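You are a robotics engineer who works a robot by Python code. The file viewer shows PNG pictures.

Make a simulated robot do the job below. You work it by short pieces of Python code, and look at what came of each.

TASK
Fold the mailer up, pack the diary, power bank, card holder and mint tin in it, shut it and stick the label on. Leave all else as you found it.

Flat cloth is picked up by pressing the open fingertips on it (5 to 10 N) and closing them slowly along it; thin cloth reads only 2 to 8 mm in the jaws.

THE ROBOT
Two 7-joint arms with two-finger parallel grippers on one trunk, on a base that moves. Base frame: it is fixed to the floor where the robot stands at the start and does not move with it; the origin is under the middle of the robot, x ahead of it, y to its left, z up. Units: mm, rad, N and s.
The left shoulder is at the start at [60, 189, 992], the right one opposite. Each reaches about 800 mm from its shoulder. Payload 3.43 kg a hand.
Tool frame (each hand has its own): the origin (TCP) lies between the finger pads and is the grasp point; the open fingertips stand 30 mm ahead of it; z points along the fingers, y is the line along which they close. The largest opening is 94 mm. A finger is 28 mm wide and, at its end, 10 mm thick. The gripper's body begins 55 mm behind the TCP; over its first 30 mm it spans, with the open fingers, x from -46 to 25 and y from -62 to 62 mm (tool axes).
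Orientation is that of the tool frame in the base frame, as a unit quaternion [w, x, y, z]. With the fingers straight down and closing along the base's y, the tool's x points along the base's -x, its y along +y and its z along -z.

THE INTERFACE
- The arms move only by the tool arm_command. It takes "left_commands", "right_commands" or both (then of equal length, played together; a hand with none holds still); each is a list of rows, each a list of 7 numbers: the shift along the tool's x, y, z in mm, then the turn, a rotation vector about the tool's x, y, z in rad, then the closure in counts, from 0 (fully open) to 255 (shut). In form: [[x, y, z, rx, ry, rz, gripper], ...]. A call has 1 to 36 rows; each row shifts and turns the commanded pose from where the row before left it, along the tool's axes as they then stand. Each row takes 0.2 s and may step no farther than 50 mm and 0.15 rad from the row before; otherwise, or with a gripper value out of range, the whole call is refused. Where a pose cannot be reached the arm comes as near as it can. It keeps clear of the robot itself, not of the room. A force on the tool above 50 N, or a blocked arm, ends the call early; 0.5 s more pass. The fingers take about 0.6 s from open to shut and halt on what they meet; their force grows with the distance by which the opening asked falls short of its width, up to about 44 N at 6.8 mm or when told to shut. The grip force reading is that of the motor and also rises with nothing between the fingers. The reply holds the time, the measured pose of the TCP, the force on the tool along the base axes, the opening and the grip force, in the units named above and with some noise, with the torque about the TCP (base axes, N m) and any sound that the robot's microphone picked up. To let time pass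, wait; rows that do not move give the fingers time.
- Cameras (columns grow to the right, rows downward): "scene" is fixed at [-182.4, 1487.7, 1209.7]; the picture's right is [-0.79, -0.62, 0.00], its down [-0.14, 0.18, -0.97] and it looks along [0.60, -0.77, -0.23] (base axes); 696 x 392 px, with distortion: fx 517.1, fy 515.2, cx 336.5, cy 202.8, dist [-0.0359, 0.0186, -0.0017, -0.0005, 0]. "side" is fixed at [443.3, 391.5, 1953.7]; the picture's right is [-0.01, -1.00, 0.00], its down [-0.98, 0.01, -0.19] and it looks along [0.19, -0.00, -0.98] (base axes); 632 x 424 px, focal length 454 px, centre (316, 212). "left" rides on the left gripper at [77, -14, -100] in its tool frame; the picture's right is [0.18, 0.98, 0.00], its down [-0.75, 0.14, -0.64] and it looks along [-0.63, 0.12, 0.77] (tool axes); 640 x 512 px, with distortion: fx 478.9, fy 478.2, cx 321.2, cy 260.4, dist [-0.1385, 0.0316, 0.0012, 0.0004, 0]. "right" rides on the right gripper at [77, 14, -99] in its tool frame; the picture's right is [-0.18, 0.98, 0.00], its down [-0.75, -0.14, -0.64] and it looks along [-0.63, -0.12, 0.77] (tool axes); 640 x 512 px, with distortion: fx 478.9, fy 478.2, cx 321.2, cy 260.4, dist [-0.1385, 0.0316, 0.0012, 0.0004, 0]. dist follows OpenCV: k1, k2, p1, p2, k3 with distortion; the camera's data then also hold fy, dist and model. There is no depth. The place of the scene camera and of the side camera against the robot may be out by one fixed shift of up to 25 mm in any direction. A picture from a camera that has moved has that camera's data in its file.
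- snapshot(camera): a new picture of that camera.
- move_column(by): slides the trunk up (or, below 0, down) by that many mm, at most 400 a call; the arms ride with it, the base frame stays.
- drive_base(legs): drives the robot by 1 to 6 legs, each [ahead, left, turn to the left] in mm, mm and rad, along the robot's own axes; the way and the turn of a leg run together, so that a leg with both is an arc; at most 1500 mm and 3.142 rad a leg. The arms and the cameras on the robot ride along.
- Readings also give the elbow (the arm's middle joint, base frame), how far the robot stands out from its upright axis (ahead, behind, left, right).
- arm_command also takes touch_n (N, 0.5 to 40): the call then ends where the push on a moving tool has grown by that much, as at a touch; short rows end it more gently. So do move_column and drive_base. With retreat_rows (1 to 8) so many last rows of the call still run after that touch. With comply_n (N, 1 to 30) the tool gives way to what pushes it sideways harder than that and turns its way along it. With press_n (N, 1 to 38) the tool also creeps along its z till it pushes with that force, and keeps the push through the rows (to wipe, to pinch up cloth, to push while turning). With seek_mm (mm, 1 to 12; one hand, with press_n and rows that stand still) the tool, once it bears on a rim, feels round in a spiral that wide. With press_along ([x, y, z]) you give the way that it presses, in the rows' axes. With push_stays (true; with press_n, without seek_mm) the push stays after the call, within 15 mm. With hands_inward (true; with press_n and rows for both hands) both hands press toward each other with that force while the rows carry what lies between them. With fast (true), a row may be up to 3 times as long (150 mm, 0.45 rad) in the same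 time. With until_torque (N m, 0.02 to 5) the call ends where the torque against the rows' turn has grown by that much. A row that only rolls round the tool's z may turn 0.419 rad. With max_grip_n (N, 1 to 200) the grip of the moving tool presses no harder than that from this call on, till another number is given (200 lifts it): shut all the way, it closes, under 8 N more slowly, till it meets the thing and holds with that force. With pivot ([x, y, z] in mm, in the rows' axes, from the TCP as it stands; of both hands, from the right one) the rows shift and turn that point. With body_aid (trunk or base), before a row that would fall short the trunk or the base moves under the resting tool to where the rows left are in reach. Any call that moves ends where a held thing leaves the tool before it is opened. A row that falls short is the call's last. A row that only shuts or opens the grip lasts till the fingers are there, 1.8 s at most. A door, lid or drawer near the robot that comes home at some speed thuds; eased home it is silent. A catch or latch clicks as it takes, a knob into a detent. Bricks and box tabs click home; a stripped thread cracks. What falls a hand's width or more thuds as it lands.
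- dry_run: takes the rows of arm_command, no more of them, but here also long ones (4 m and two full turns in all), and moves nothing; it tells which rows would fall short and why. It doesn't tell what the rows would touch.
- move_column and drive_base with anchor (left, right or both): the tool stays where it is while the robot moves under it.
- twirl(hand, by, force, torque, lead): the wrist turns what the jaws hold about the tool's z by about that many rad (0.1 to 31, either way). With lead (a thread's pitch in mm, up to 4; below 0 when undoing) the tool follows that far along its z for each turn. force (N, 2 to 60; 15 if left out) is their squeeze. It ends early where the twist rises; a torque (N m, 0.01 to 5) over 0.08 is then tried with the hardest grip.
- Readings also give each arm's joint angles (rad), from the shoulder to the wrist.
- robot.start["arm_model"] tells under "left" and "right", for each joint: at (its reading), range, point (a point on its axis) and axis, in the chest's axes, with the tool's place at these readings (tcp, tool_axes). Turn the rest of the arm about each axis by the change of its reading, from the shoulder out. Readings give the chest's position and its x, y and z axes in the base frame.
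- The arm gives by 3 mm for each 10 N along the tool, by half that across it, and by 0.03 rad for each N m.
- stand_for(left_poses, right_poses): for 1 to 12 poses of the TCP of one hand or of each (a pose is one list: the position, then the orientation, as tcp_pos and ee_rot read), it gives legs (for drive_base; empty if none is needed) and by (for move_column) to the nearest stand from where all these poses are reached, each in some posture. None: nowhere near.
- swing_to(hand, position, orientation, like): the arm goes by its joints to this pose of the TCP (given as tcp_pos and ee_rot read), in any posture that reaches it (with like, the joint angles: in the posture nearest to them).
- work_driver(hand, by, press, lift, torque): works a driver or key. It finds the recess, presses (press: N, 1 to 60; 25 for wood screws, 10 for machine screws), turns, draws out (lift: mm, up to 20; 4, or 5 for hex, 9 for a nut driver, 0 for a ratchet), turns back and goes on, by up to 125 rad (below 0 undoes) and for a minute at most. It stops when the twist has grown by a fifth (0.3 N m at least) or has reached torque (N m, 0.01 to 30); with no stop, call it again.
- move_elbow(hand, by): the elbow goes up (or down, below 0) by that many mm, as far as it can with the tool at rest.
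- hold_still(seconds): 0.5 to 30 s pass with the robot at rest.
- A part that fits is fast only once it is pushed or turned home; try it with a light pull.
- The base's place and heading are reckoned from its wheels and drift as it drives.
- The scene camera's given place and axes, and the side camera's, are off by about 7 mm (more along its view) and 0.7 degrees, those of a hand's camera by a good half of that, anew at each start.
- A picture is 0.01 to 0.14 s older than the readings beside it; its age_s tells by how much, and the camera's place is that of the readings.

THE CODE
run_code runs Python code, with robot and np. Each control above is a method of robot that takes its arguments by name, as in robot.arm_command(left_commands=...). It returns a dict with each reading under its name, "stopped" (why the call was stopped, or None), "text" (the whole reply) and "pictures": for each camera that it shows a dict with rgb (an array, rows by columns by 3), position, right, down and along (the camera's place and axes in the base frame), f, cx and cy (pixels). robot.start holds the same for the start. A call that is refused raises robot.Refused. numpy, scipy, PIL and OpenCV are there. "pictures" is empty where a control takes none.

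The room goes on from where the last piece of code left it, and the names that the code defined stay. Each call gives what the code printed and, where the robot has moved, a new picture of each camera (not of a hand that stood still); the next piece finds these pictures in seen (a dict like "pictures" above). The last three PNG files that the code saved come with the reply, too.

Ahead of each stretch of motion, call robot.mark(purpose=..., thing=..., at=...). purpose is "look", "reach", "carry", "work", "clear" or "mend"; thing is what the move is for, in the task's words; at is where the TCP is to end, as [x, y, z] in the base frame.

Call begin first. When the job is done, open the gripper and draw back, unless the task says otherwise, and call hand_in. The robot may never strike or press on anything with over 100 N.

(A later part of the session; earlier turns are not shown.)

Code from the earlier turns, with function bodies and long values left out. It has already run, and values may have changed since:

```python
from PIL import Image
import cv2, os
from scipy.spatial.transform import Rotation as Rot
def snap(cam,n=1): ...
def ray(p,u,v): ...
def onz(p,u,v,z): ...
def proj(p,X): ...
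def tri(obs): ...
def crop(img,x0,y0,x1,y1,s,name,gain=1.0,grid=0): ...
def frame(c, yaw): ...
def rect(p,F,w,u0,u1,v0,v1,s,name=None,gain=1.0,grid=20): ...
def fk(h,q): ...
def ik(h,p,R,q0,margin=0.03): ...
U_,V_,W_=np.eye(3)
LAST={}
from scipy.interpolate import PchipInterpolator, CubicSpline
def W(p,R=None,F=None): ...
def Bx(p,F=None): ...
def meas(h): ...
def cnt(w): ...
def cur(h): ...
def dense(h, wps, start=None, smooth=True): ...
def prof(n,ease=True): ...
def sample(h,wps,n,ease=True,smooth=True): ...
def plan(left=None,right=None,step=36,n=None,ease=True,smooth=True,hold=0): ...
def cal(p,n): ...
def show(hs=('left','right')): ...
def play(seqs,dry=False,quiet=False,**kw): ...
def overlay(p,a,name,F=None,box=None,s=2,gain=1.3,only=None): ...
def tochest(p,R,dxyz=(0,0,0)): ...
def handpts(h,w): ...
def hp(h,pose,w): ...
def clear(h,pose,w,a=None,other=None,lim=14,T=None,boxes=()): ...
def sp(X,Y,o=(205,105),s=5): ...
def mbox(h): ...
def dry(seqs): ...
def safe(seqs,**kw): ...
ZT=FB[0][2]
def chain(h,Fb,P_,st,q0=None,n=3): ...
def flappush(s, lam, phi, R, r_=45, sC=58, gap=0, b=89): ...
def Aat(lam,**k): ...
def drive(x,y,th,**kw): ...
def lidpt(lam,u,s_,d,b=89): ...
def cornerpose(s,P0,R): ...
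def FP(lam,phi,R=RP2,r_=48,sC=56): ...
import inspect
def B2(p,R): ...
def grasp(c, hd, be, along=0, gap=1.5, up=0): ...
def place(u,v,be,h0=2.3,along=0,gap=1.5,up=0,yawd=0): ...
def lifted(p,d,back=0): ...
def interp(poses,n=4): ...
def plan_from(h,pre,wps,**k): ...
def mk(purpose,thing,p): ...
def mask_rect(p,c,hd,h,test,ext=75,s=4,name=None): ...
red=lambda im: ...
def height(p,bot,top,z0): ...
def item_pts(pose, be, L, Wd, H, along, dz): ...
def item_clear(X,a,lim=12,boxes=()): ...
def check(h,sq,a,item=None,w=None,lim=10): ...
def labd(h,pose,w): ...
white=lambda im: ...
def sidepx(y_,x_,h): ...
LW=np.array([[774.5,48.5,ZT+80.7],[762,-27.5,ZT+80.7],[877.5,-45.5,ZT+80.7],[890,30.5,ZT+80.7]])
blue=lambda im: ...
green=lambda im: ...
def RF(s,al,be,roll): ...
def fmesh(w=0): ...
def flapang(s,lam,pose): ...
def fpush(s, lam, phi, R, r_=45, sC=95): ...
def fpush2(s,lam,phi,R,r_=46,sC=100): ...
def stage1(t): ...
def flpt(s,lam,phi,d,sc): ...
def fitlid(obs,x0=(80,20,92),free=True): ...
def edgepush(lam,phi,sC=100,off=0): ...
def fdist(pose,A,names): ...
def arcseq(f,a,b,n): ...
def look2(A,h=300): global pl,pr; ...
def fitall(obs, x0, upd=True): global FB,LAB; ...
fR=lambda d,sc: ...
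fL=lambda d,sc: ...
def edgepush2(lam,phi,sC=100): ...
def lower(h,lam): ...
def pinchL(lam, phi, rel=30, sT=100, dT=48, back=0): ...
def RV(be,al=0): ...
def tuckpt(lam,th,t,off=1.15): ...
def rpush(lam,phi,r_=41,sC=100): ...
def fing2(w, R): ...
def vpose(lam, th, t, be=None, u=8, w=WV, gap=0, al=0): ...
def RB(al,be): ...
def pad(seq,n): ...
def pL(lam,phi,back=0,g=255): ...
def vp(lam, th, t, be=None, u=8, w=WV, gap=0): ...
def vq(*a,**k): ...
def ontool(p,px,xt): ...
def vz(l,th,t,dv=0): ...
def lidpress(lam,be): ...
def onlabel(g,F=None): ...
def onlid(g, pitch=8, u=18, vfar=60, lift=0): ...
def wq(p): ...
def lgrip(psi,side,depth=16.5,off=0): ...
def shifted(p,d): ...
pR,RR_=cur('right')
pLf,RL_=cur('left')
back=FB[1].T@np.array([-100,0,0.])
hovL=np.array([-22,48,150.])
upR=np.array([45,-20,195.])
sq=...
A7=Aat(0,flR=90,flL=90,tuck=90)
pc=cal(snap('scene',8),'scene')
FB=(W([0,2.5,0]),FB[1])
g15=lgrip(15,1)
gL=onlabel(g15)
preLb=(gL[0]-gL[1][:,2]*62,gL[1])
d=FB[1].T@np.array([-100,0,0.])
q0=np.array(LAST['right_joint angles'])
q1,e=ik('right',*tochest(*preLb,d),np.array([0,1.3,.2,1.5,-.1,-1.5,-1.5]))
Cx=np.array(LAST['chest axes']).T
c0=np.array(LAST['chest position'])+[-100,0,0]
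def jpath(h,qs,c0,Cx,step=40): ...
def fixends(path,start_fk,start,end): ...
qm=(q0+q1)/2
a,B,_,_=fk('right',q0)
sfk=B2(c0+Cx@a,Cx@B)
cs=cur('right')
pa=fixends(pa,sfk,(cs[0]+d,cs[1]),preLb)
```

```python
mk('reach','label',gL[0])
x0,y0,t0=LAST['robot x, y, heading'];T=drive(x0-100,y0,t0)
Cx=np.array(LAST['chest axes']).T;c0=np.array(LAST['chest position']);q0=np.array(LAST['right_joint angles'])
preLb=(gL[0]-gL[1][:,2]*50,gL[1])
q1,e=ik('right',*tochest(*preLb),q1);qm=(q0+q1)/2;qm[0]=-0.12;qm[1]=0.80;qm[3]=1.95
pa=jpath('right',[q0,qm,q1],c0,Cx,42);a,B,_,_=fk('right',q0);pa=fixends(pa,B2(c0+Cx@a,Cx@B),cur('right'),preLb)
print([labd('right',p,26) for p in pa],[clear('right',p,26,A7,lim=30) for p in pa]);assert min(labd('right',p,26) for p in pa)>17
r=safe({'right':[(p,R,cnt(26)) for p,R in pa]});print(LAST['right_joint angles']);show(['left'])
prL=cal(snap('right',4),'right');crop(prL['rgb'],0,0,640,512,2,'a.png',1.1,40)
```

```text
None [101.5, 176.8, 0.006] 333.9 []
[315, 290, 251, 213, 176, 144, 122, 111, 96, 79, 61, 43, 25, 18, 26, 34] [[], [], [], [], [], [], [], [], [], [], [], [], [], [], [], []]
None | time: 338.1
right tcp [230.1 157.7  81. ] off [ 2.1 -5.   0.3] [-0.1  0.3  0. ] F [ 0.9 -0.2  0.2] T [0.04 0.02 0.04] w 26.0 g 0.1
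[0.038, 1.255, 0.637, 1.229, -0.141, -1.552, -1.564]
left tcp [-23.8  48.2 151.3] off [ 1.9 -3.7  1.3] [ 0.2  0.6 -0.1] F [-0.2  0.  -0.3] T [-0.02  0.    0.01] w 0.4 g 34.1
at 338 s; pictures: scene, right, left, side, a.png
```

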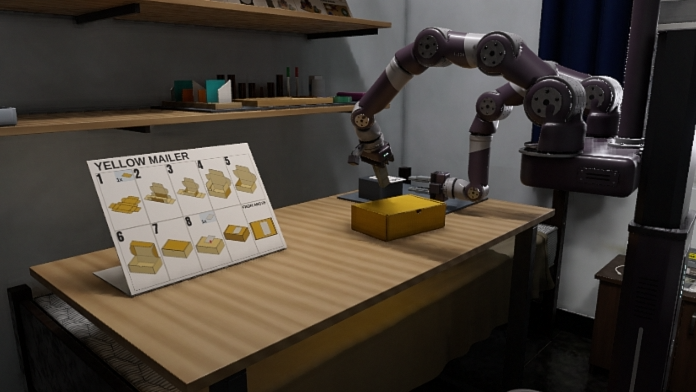

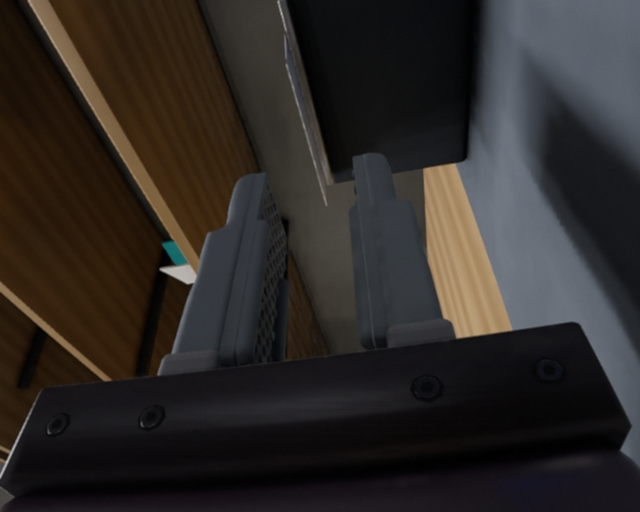

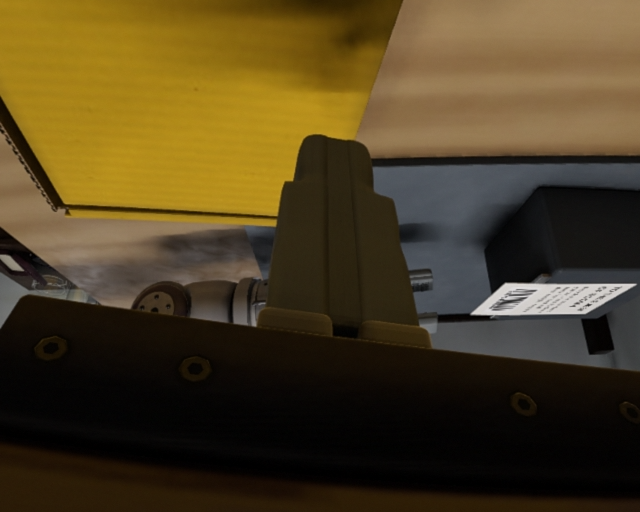

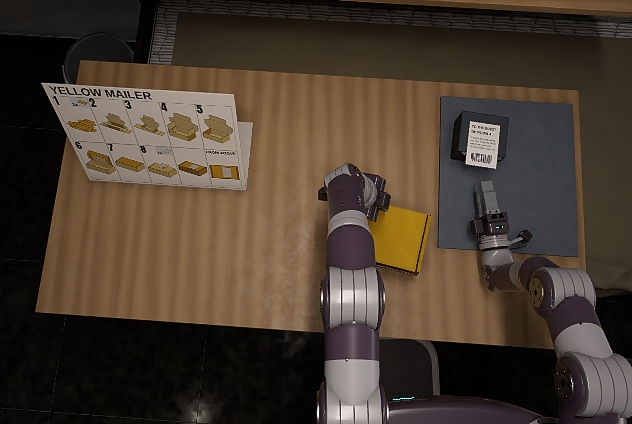

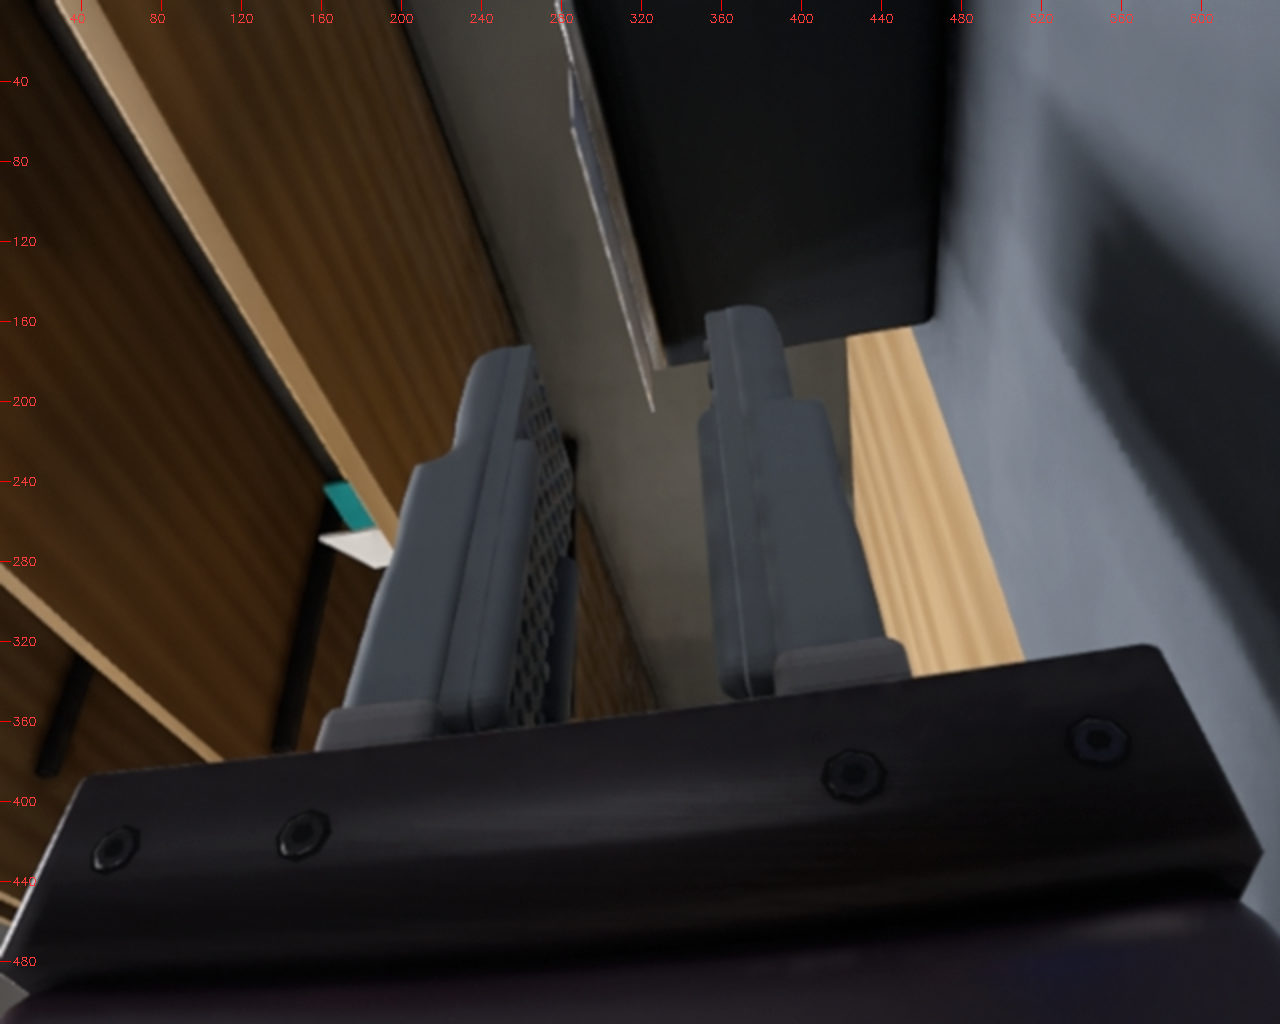

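```python
plL=cal(snap('left',5),'left');ps=cal(snap('side',8),'side')
crop(plL['rgb'],390,240,640,340,6,'a.png',1.2,10);crop(prL['rgb'],260,0,360,220,5,'b.png',1.4,10)
im=rect(ps,frame([0,0,ZT],0),80.7,-90,110,680,910,4,None,1.1,20)
m_=mbox('right')
for k,X in hp('right',m_,26).items():
    if k=='f-' or k=='f+':
        for q in X:
            if q[2]>95 or (q[2]>88 and (q-m_[0])@m_[1][:,2]>10):
                u,v=proj(ps,W(q))[0];w_=onz(ps,u,v,ZT+80.7);cv2.circle(im,(int((-w_[1]+90)*4),int((910-w_[0])*4)),2,(255,0,0),-1)
Image.fromarray(im).save('c.png')
```

```text
at 338 s; pictures: a.png, b.png, c.png
```

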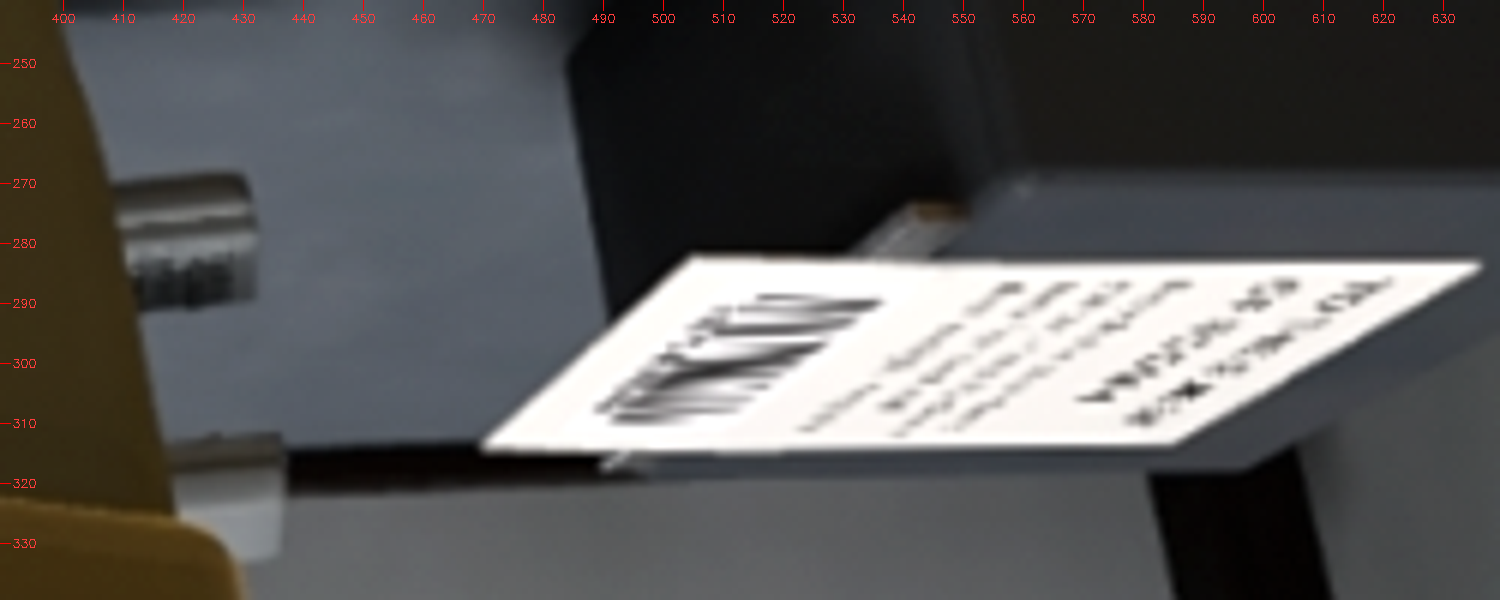

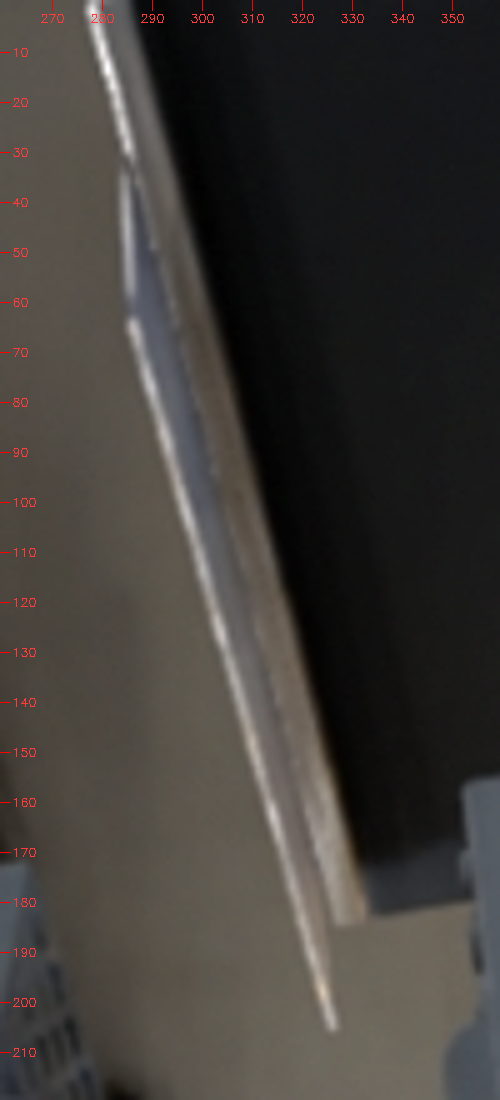

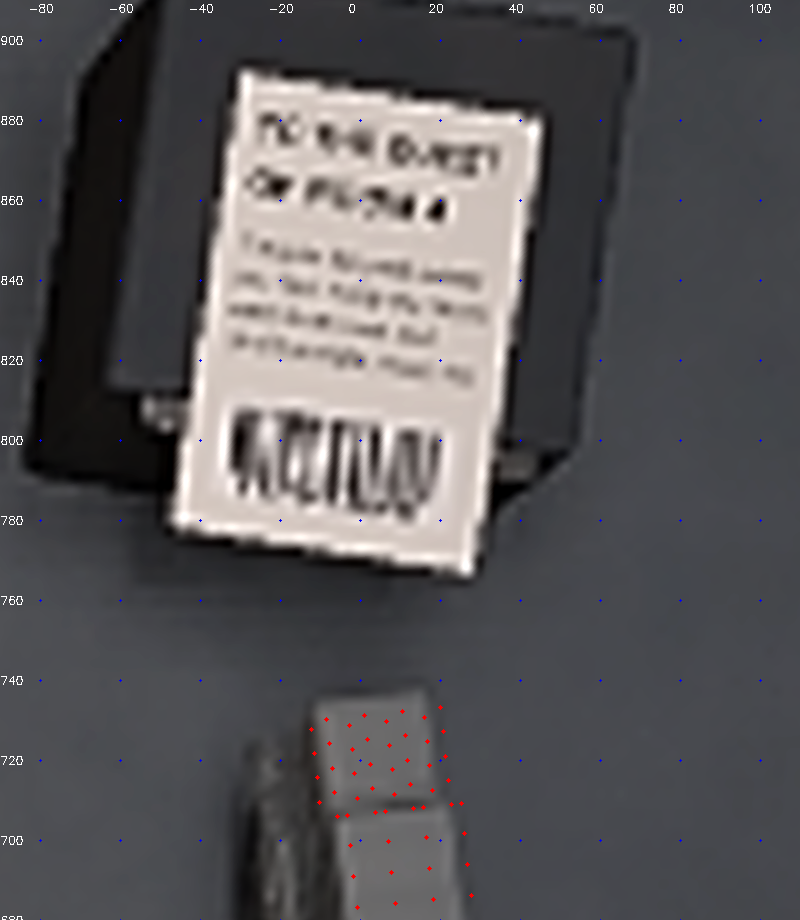

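```python
o=(390,240)
NLc,r1=tri([(prL,*sp(334,1030,(260,0),5)),(plL,*sp(692,255,o,6))]);NRc,r2=tri([(prL,*sp(132,318,(260,0),5)),(plL,*sp(479,451,o,6))])
BAR,r3=tri([(prL,*sp(350,922,(260,0),5)),(plL,*sp(910,205,o,6))])
print((NLc-[0,0,ZT]).round(1),r1,(NRc-[0,0,ZT]).round(1),r2,(BAR-[0,0,ZT]).round(1),r3)
print(np.linalg.norm(NLc-NRc),np.degrees(np.arctan2(-(NLc-NRc)[0],(NLc-NRc)[1])))
for q in[(1484,262),(1178,446)]: print('far',(onz(plL,*sp(*q,o,6),ZT+81)-[0,0,ZT]).round(1))
print('kink', [(onz(plL,*sp(*q,o,6),ZT+81)-[0,0,ZT]).round(1) for q in[(1030,262),(720,452),(790,452)]])
overlay(plL,A7,'a.png',box=(0,0,460,260),s=3,only=['lid','f','sR','b'])
```

```text
[774.8  46.3  83. ] [array([1.8, 0.3]), array([0.2, 1.1])] [762.3 -29.1  83.8] [array([1.1, 0.1]), array([0. , 0.4])] [800.6  53.6  81.4] [array([2.6, 0.4]), array([0.4, 1.8])]
76.44029426951474 -9.410548198947305
far [891.5  21.6  81. ]
far [882. -59.  81.]
kink [array([823.2,  33. ,  81. ]), array([803.4, -45.6,  81. ]), array([815.1, -48. ,  81. ])]
at 338 s; pictures: a.png
```

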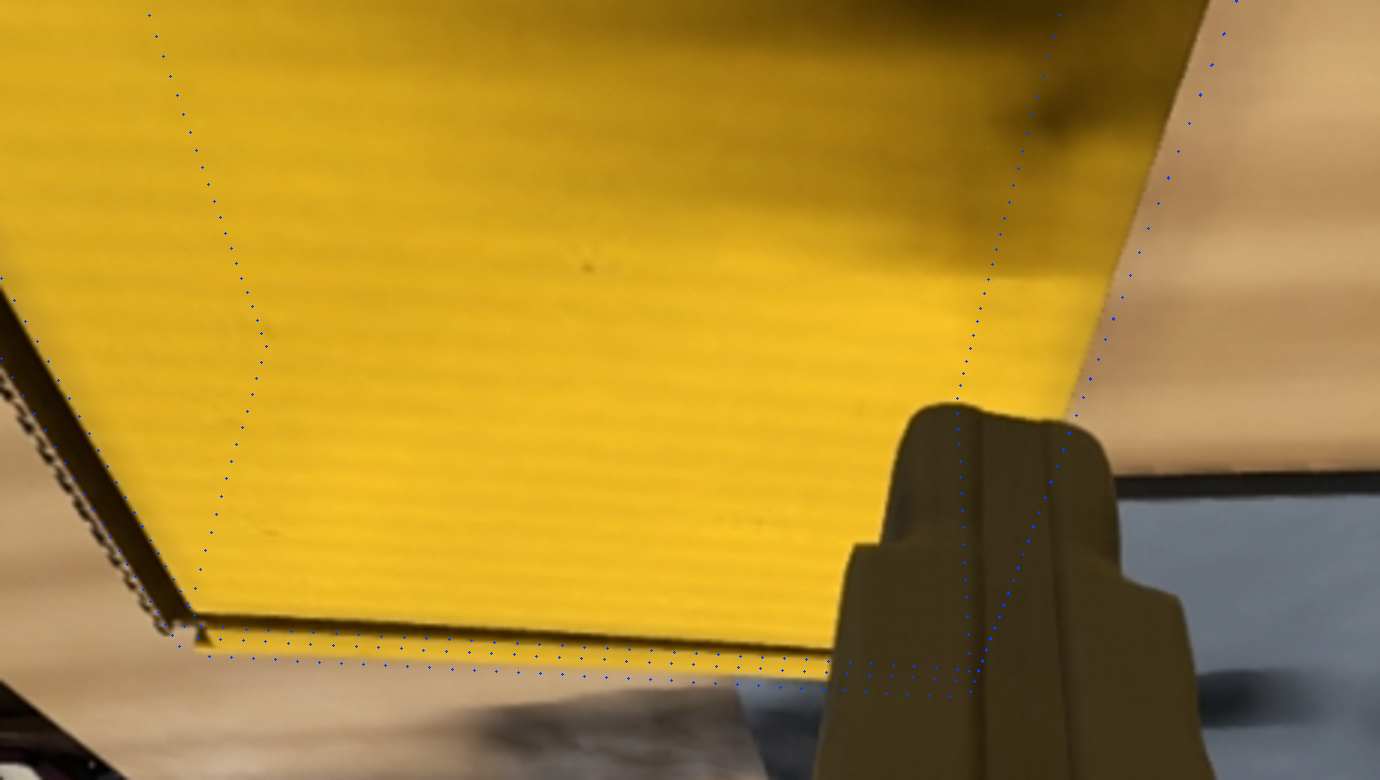

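```python
FL=frame([768.55,8.6,ZT+83.1],np.radians(-9.2))
gL=onlabel(g15);OR=cur('right')[0]-mbox('right')[0]
gc=(gL[0]+OR,gL[1]);z=gL[1][:,2];print(gc[0],cur('right')[0])
p0=cur('right')[0]
sq={'right':[(p0+(gc[0]-p0)*np.array([t,t,min(1,2*t)]),gL[1],cnt(26)) for t in prof(4)]}
r=safe(sq)
def inlabel(off): p,R=meas('right');return (FL[1].T@(p+R@np.array(off,float)-FL[0])).round(1)
print([inlabel([x,0,30]) for x in(-14,14)])
prL=cal(snap('right',3),'right');crop(prL['rgb'],180,0,500,300,3,'a.png',1.4,20)
```

```text
[209.92660613 215.27601768  82.77311334] [228.01970131 162.66178401  80.7       ]
None | time: 339.4
right tcp [210.3 208.5  80.4] off [ 0.4 -6.8 -2.3] [-0.2  0.4 -0.2] F [-0.1 -0.2  0.2] T [-0.02 -0.01  0.03] w 26.0 g 0.0
[array([-15.3,   7.7,  -2.6]), array([11.8, 14.8, -2.8])]
at 339 s; pictures: scene, right, side, a.png
```

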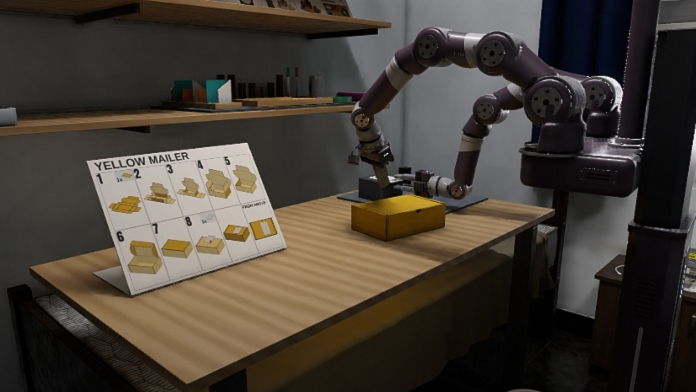

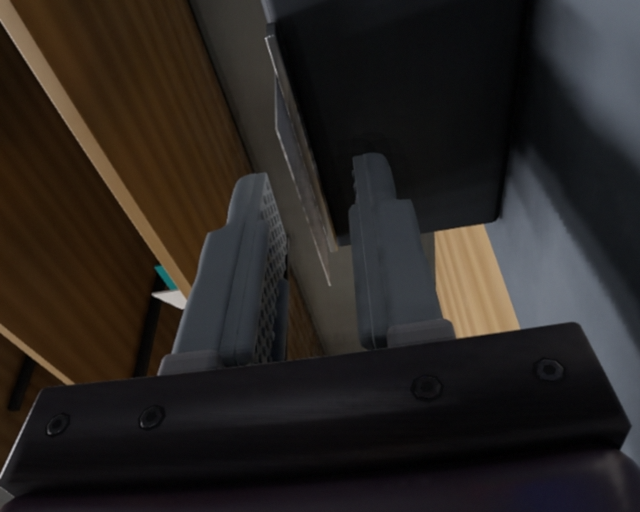

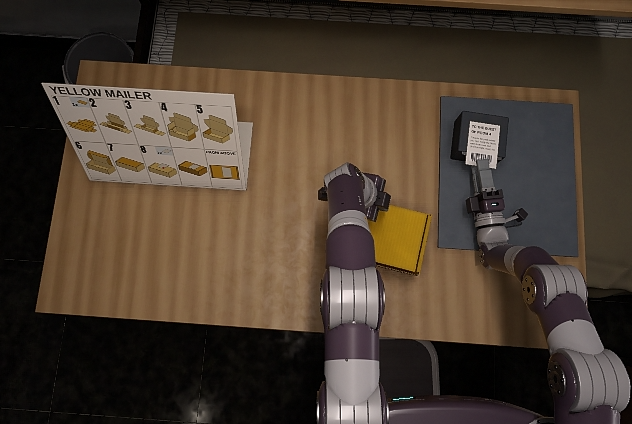

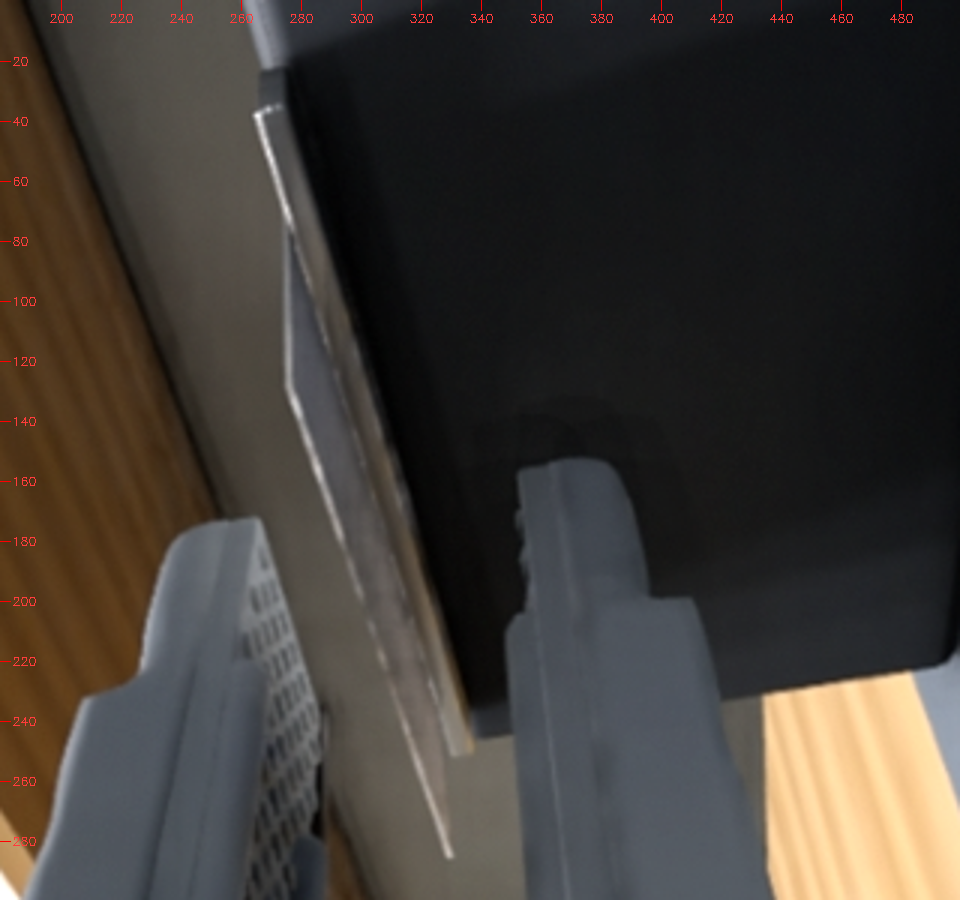

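```python
pm,Rm=meas('right');ys=[]
for X,px in((NLc,(329.5,285)),(NRc,(276,130))):
    o_,r_=ray(prL,*px);t=((X-o_)[:2]@r_[:2])/(r_[:2]@r_[:2]);Y=o_+t*r_;print((Y-X).round(1),(Rm.T@(Y-pm)).round(1));ys.append(Y[2]-pm[2])
dz=float(np.mean(ys));print(dz)
p,R=cur('right');p=p+W_*dz+R[:,2]*1.5
r=play({'right':[(p,R,cnt(26)),(p,R,cnt(26)),(p,R,255)]},max_grip_n=25)
print([inlabel([x,0,30]) for x in(-14,14)])
prL=cal(snap('right',3),'right');crop(prL['rgb'],180,0,500,300,3,'a.png',1.4,20)
```

```text
[ 1.1 -1.   1.1] [-37.   -3.5  29.5]
[ 0.1 -0.3  0.7] [36.  -4.3  8.9]
3.8911160974870427
None | time: 341.1
right tcp [210.1 209.7  85.8] off [ 0.7 -6.9 -0.8] [-0.4  0.  -0.1] Fm [0.1 0.1 0. ] T [-0.02 -0.01  0.02] w 0.4 g 16.9
[array([-15.4,   9. ,   2.6]), array([11.6, 16.2,  2.5])]
at 341 s; pictures: scene, right, side, a.png
```

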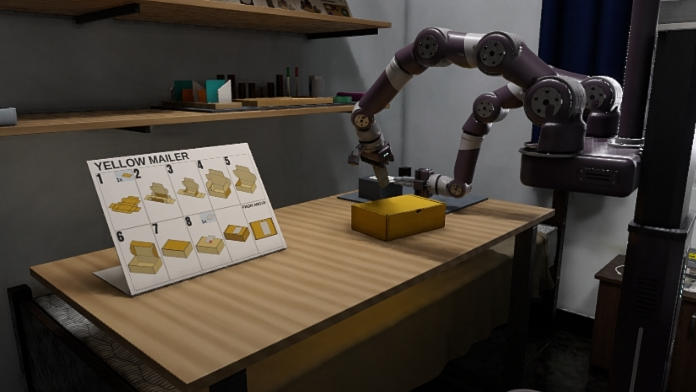

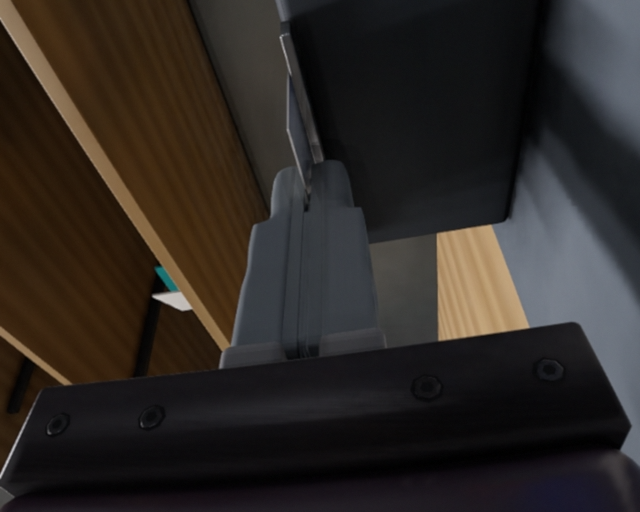

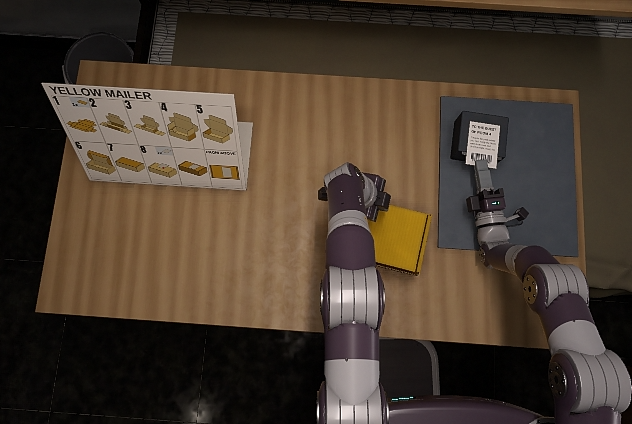

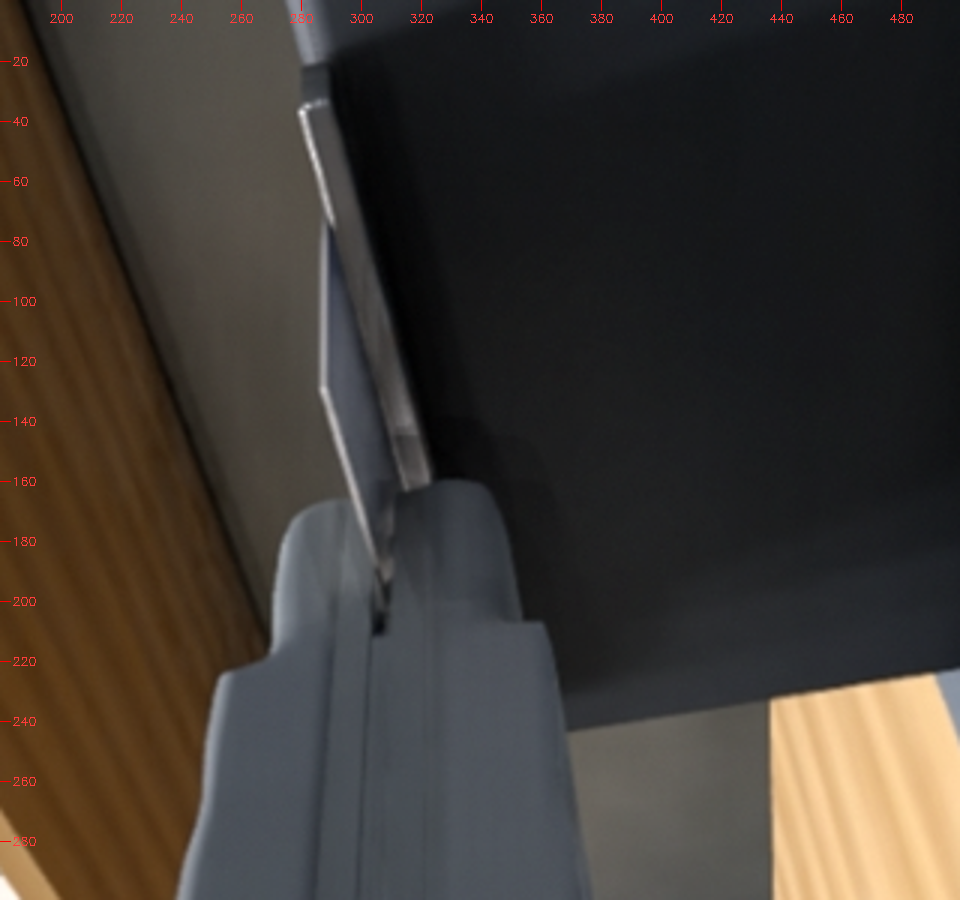

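```python
import inspect
ps=snap('side',3);pc=snap('scene',3);pr=cal(snap('right',3),'right');pl=cal(snap('left',3),'left')
Image.fromarray(np.hstack([pr['rgb'],pl['rgb']])).save('a.png')
Image.fromarray(ps['rgb']).resize((1264,848),Image.BICUBIC).save('b.png')
Image.fromarray(pc['rgb']).resize((1392,784),Image.BICUBIC).save('c.png')
show()
```

```text
left tcp [-23.9  48.4 151.2] off [ 1.9 -3.5  1.2] [ 0.3  0.5 -0. ] Fm [-0.2 -0.1 -0. ] T [ 0.04  0.01 -0.03] w 0.4 g 34.3
right tcp [210.1 209.7  85.8] off [ 0.7 -6.9 -0.8] [-0.4  0.  -0.1] Fm [0.1 0.1 0. ] T [-0.02 -0.01  0.02] w 0.4 g 16.9
at 341 s; pictures: a.png, b.png, c.png
```

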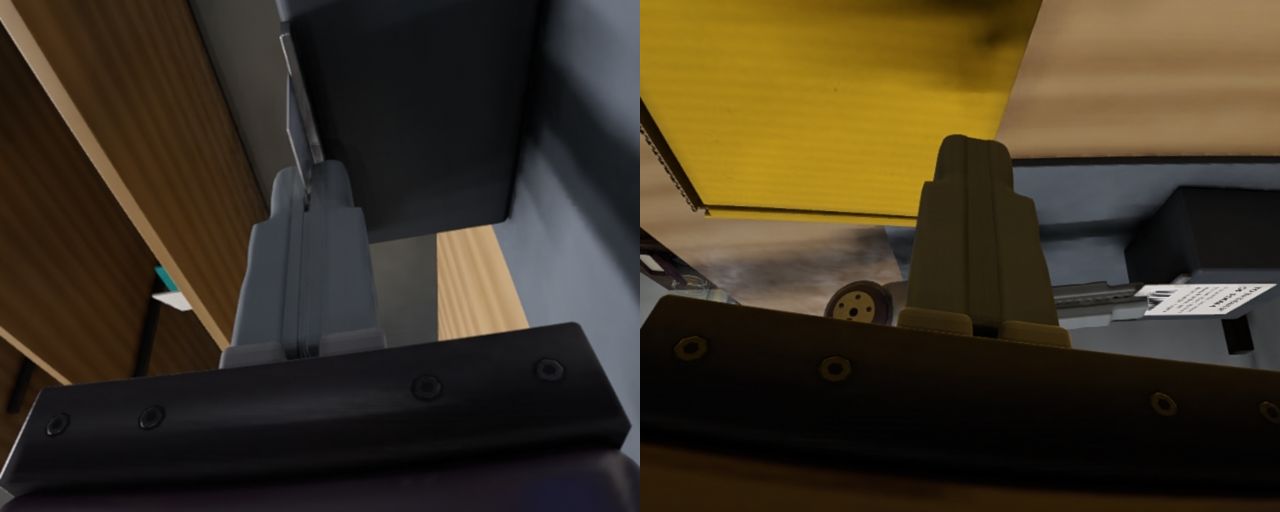

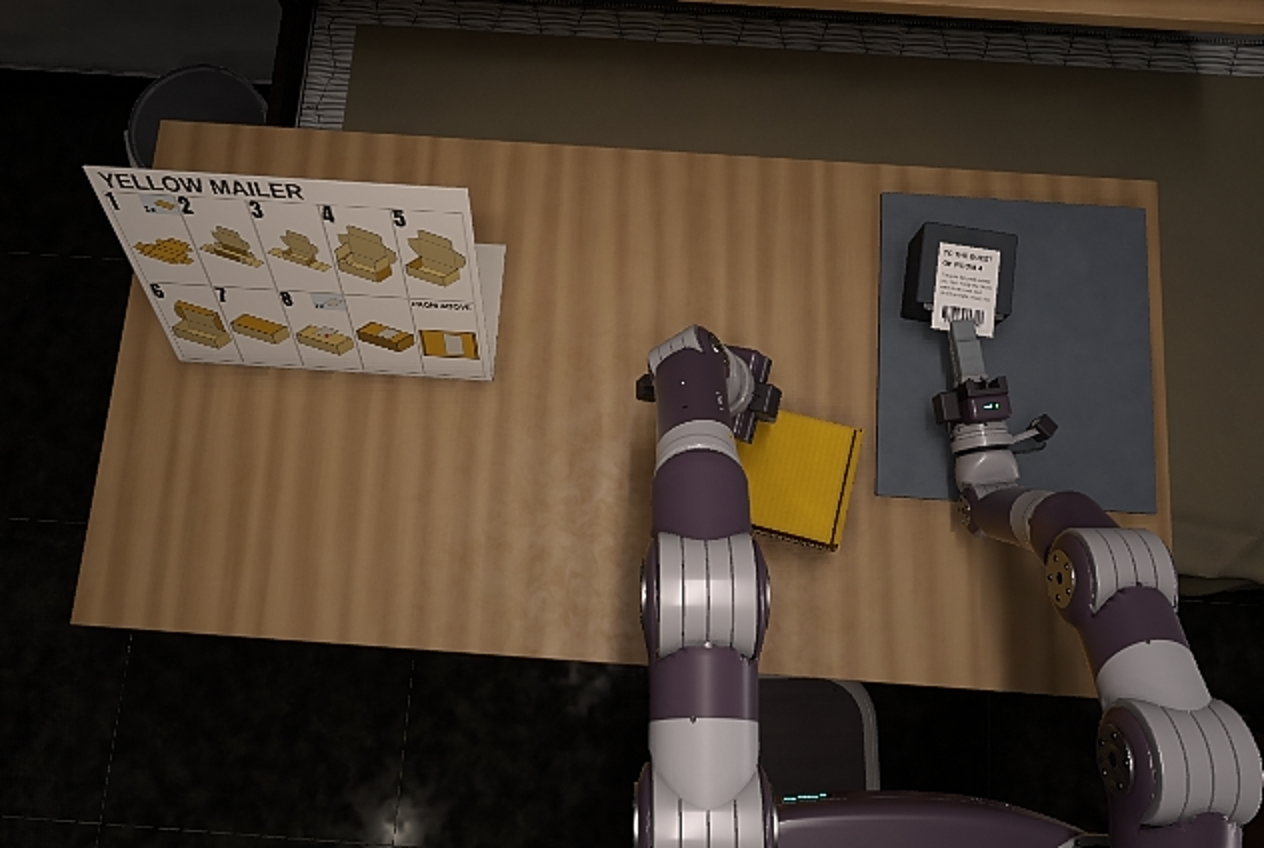

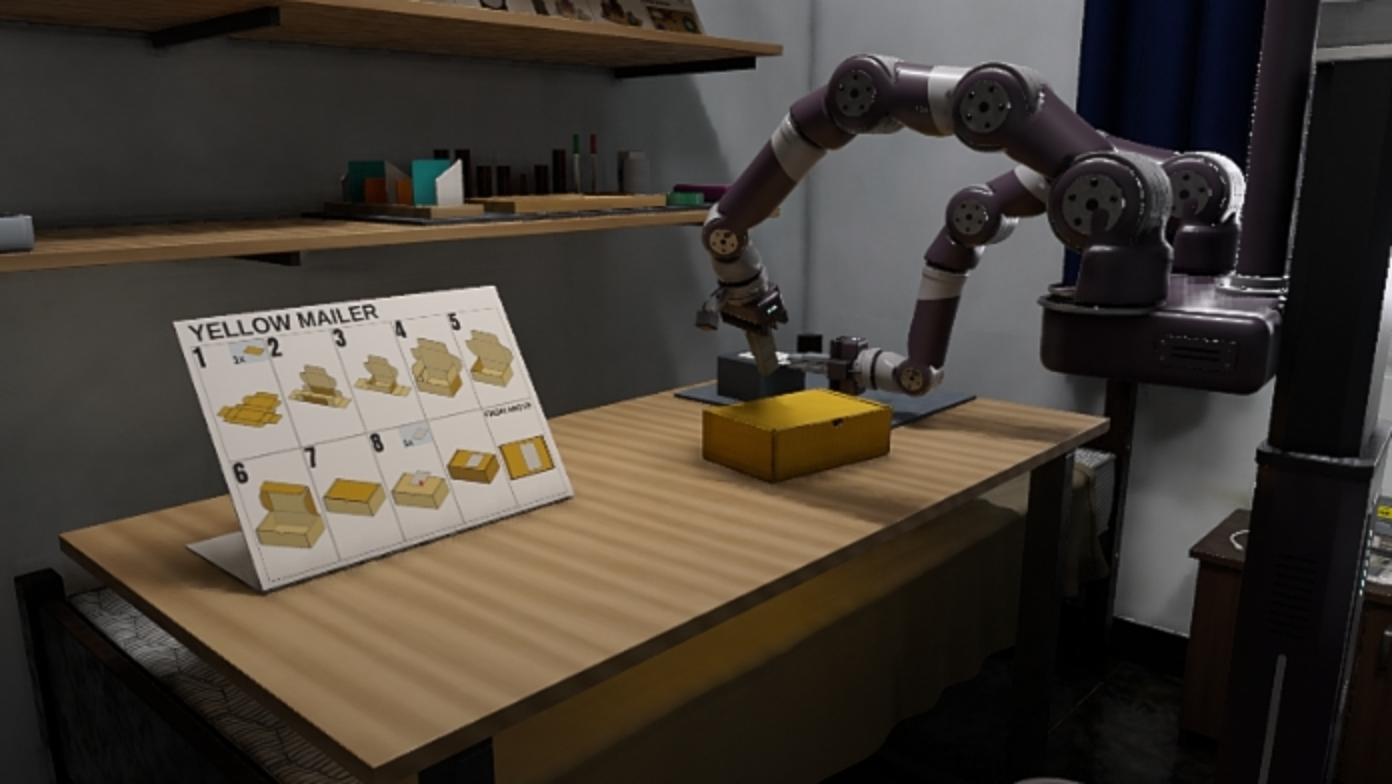

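```python
ps=snap('side',8);pc=snap('scene',8)
crop(ps['rgb'],130,135,255,195,10,'a.png',1.4)
crop(pc['rgb'],180,195,290,265,10,'b.png',1.3)
crop(pl['rgb'],430,180,640,370,5,'c.png',1.2)
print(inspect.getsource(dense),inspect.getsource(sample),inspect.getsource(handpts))
```

```text
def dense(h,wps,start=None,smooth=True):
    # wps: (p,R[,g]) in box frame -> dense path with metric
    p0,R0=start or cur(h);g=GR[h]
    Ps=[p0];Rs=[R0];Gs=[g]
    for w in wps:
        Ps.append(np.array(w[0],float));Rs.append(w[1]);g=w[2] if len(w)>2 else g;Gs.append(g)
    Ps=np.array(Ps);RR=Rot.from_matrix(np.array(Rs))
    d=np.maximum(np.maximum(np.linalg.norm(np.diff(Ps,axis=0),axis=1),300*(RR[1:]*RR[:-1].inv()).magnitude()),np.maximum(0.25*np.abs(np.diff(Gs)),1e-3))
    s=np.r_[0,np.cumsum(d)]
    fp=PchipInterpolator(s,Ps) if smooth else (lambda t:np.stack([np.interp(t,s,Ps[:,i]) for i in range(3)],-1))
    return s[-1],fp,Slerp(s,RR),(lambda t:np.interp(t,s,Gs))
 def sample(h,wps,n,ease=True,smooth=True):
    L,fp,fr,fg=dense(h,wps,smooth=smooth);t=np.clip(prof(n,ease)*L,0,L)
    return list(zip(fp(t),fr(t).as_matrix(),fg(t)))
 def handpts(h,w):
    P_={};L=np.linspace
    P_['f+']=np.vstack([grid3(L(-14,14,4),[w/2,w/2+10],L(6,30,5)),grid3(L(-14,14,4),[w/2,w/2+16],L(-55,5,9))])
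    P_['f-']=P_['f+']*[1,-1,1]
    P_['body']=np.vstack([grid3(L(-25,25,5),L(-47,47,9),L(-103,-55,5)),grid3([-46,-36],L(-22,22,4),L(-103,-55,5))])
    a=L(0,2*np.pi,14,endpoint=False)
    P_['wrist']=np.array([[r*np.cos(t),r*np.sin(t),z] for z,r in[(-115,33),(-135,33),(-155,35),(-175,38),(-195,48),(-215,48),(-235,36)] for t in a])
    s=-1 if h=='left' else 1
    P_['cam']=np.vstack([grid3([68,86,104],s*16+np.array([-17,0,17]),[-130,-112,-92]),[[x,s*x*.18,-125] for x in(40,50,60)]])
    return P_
at 341 s; pictures: a.png, b.png, c.png
```

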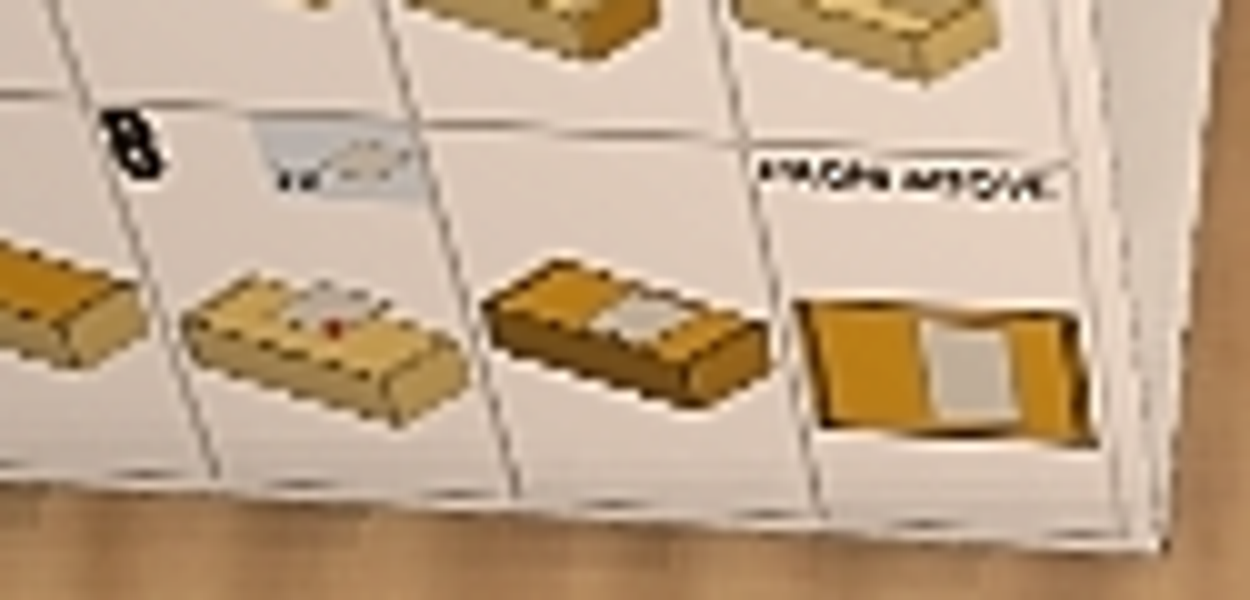

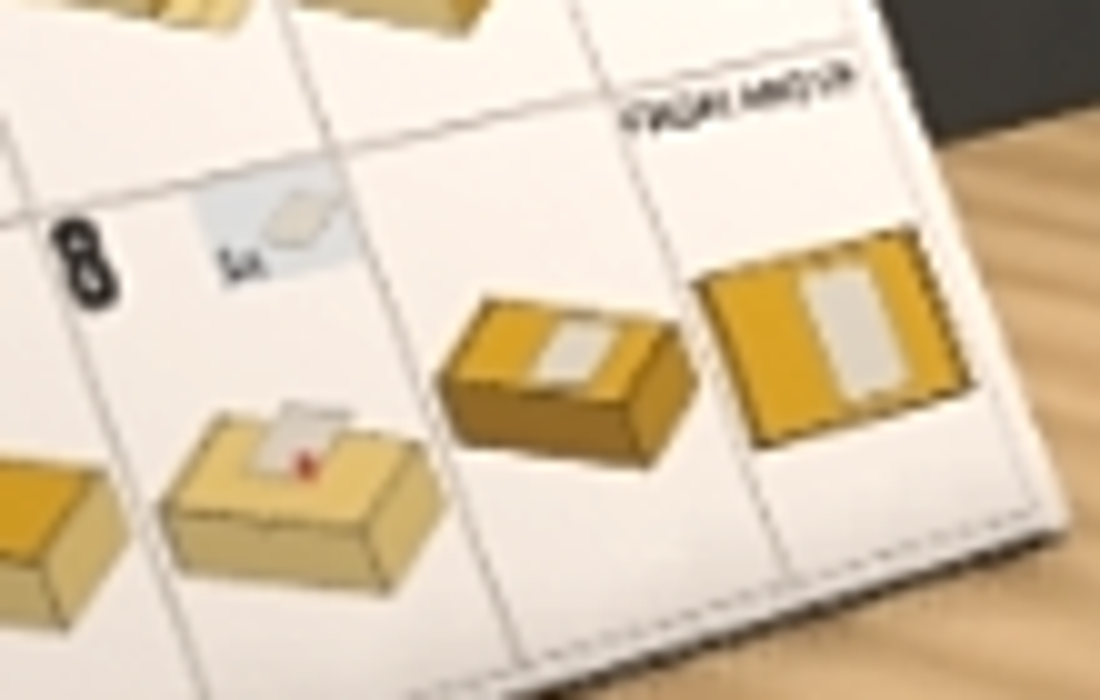

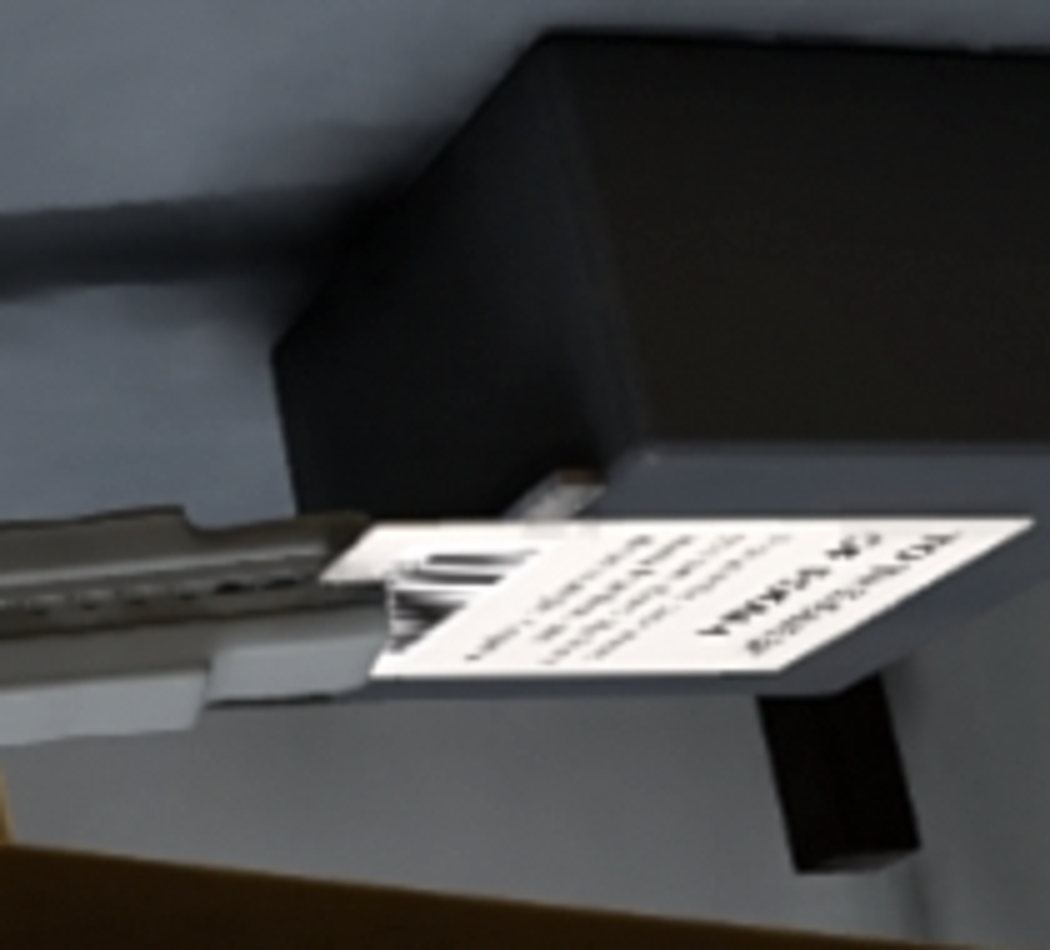

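```python
p,R=cur('right');vL=FB[1].T@FL[1][:,1]
mk('carry','label',p+W_*20)
s=[(p+W_*h+vL*f,R,255) for h,f in[(3,0),(7,0.3),(12,0.8),(17,1.3),(20,1.5),(20,1.5),(20,1.5)]]
r=safe({'right':s},touch_n=4)
pr=cal(snap('right',3),'right');pl=cal(snap('left',3),'left')
crop(pl['rgb'],430,180,640,370,5,'c.png',1.2);crop(pr['rgb'],180,0,480,260,3,'a.png',1.6)
```

```text
None | time: 342.7
right tcp [208.7 210.  103.5] off [-0.5 -8.2 -3.1] [-0.4  0.2 -0.2] Fm [ 0.1 -0.  -0.5] T [-0.01  0.03 -0.01] w 0.5 g 17.5
at 343 s; pictures: scene, right, side, c.png, a.png
```

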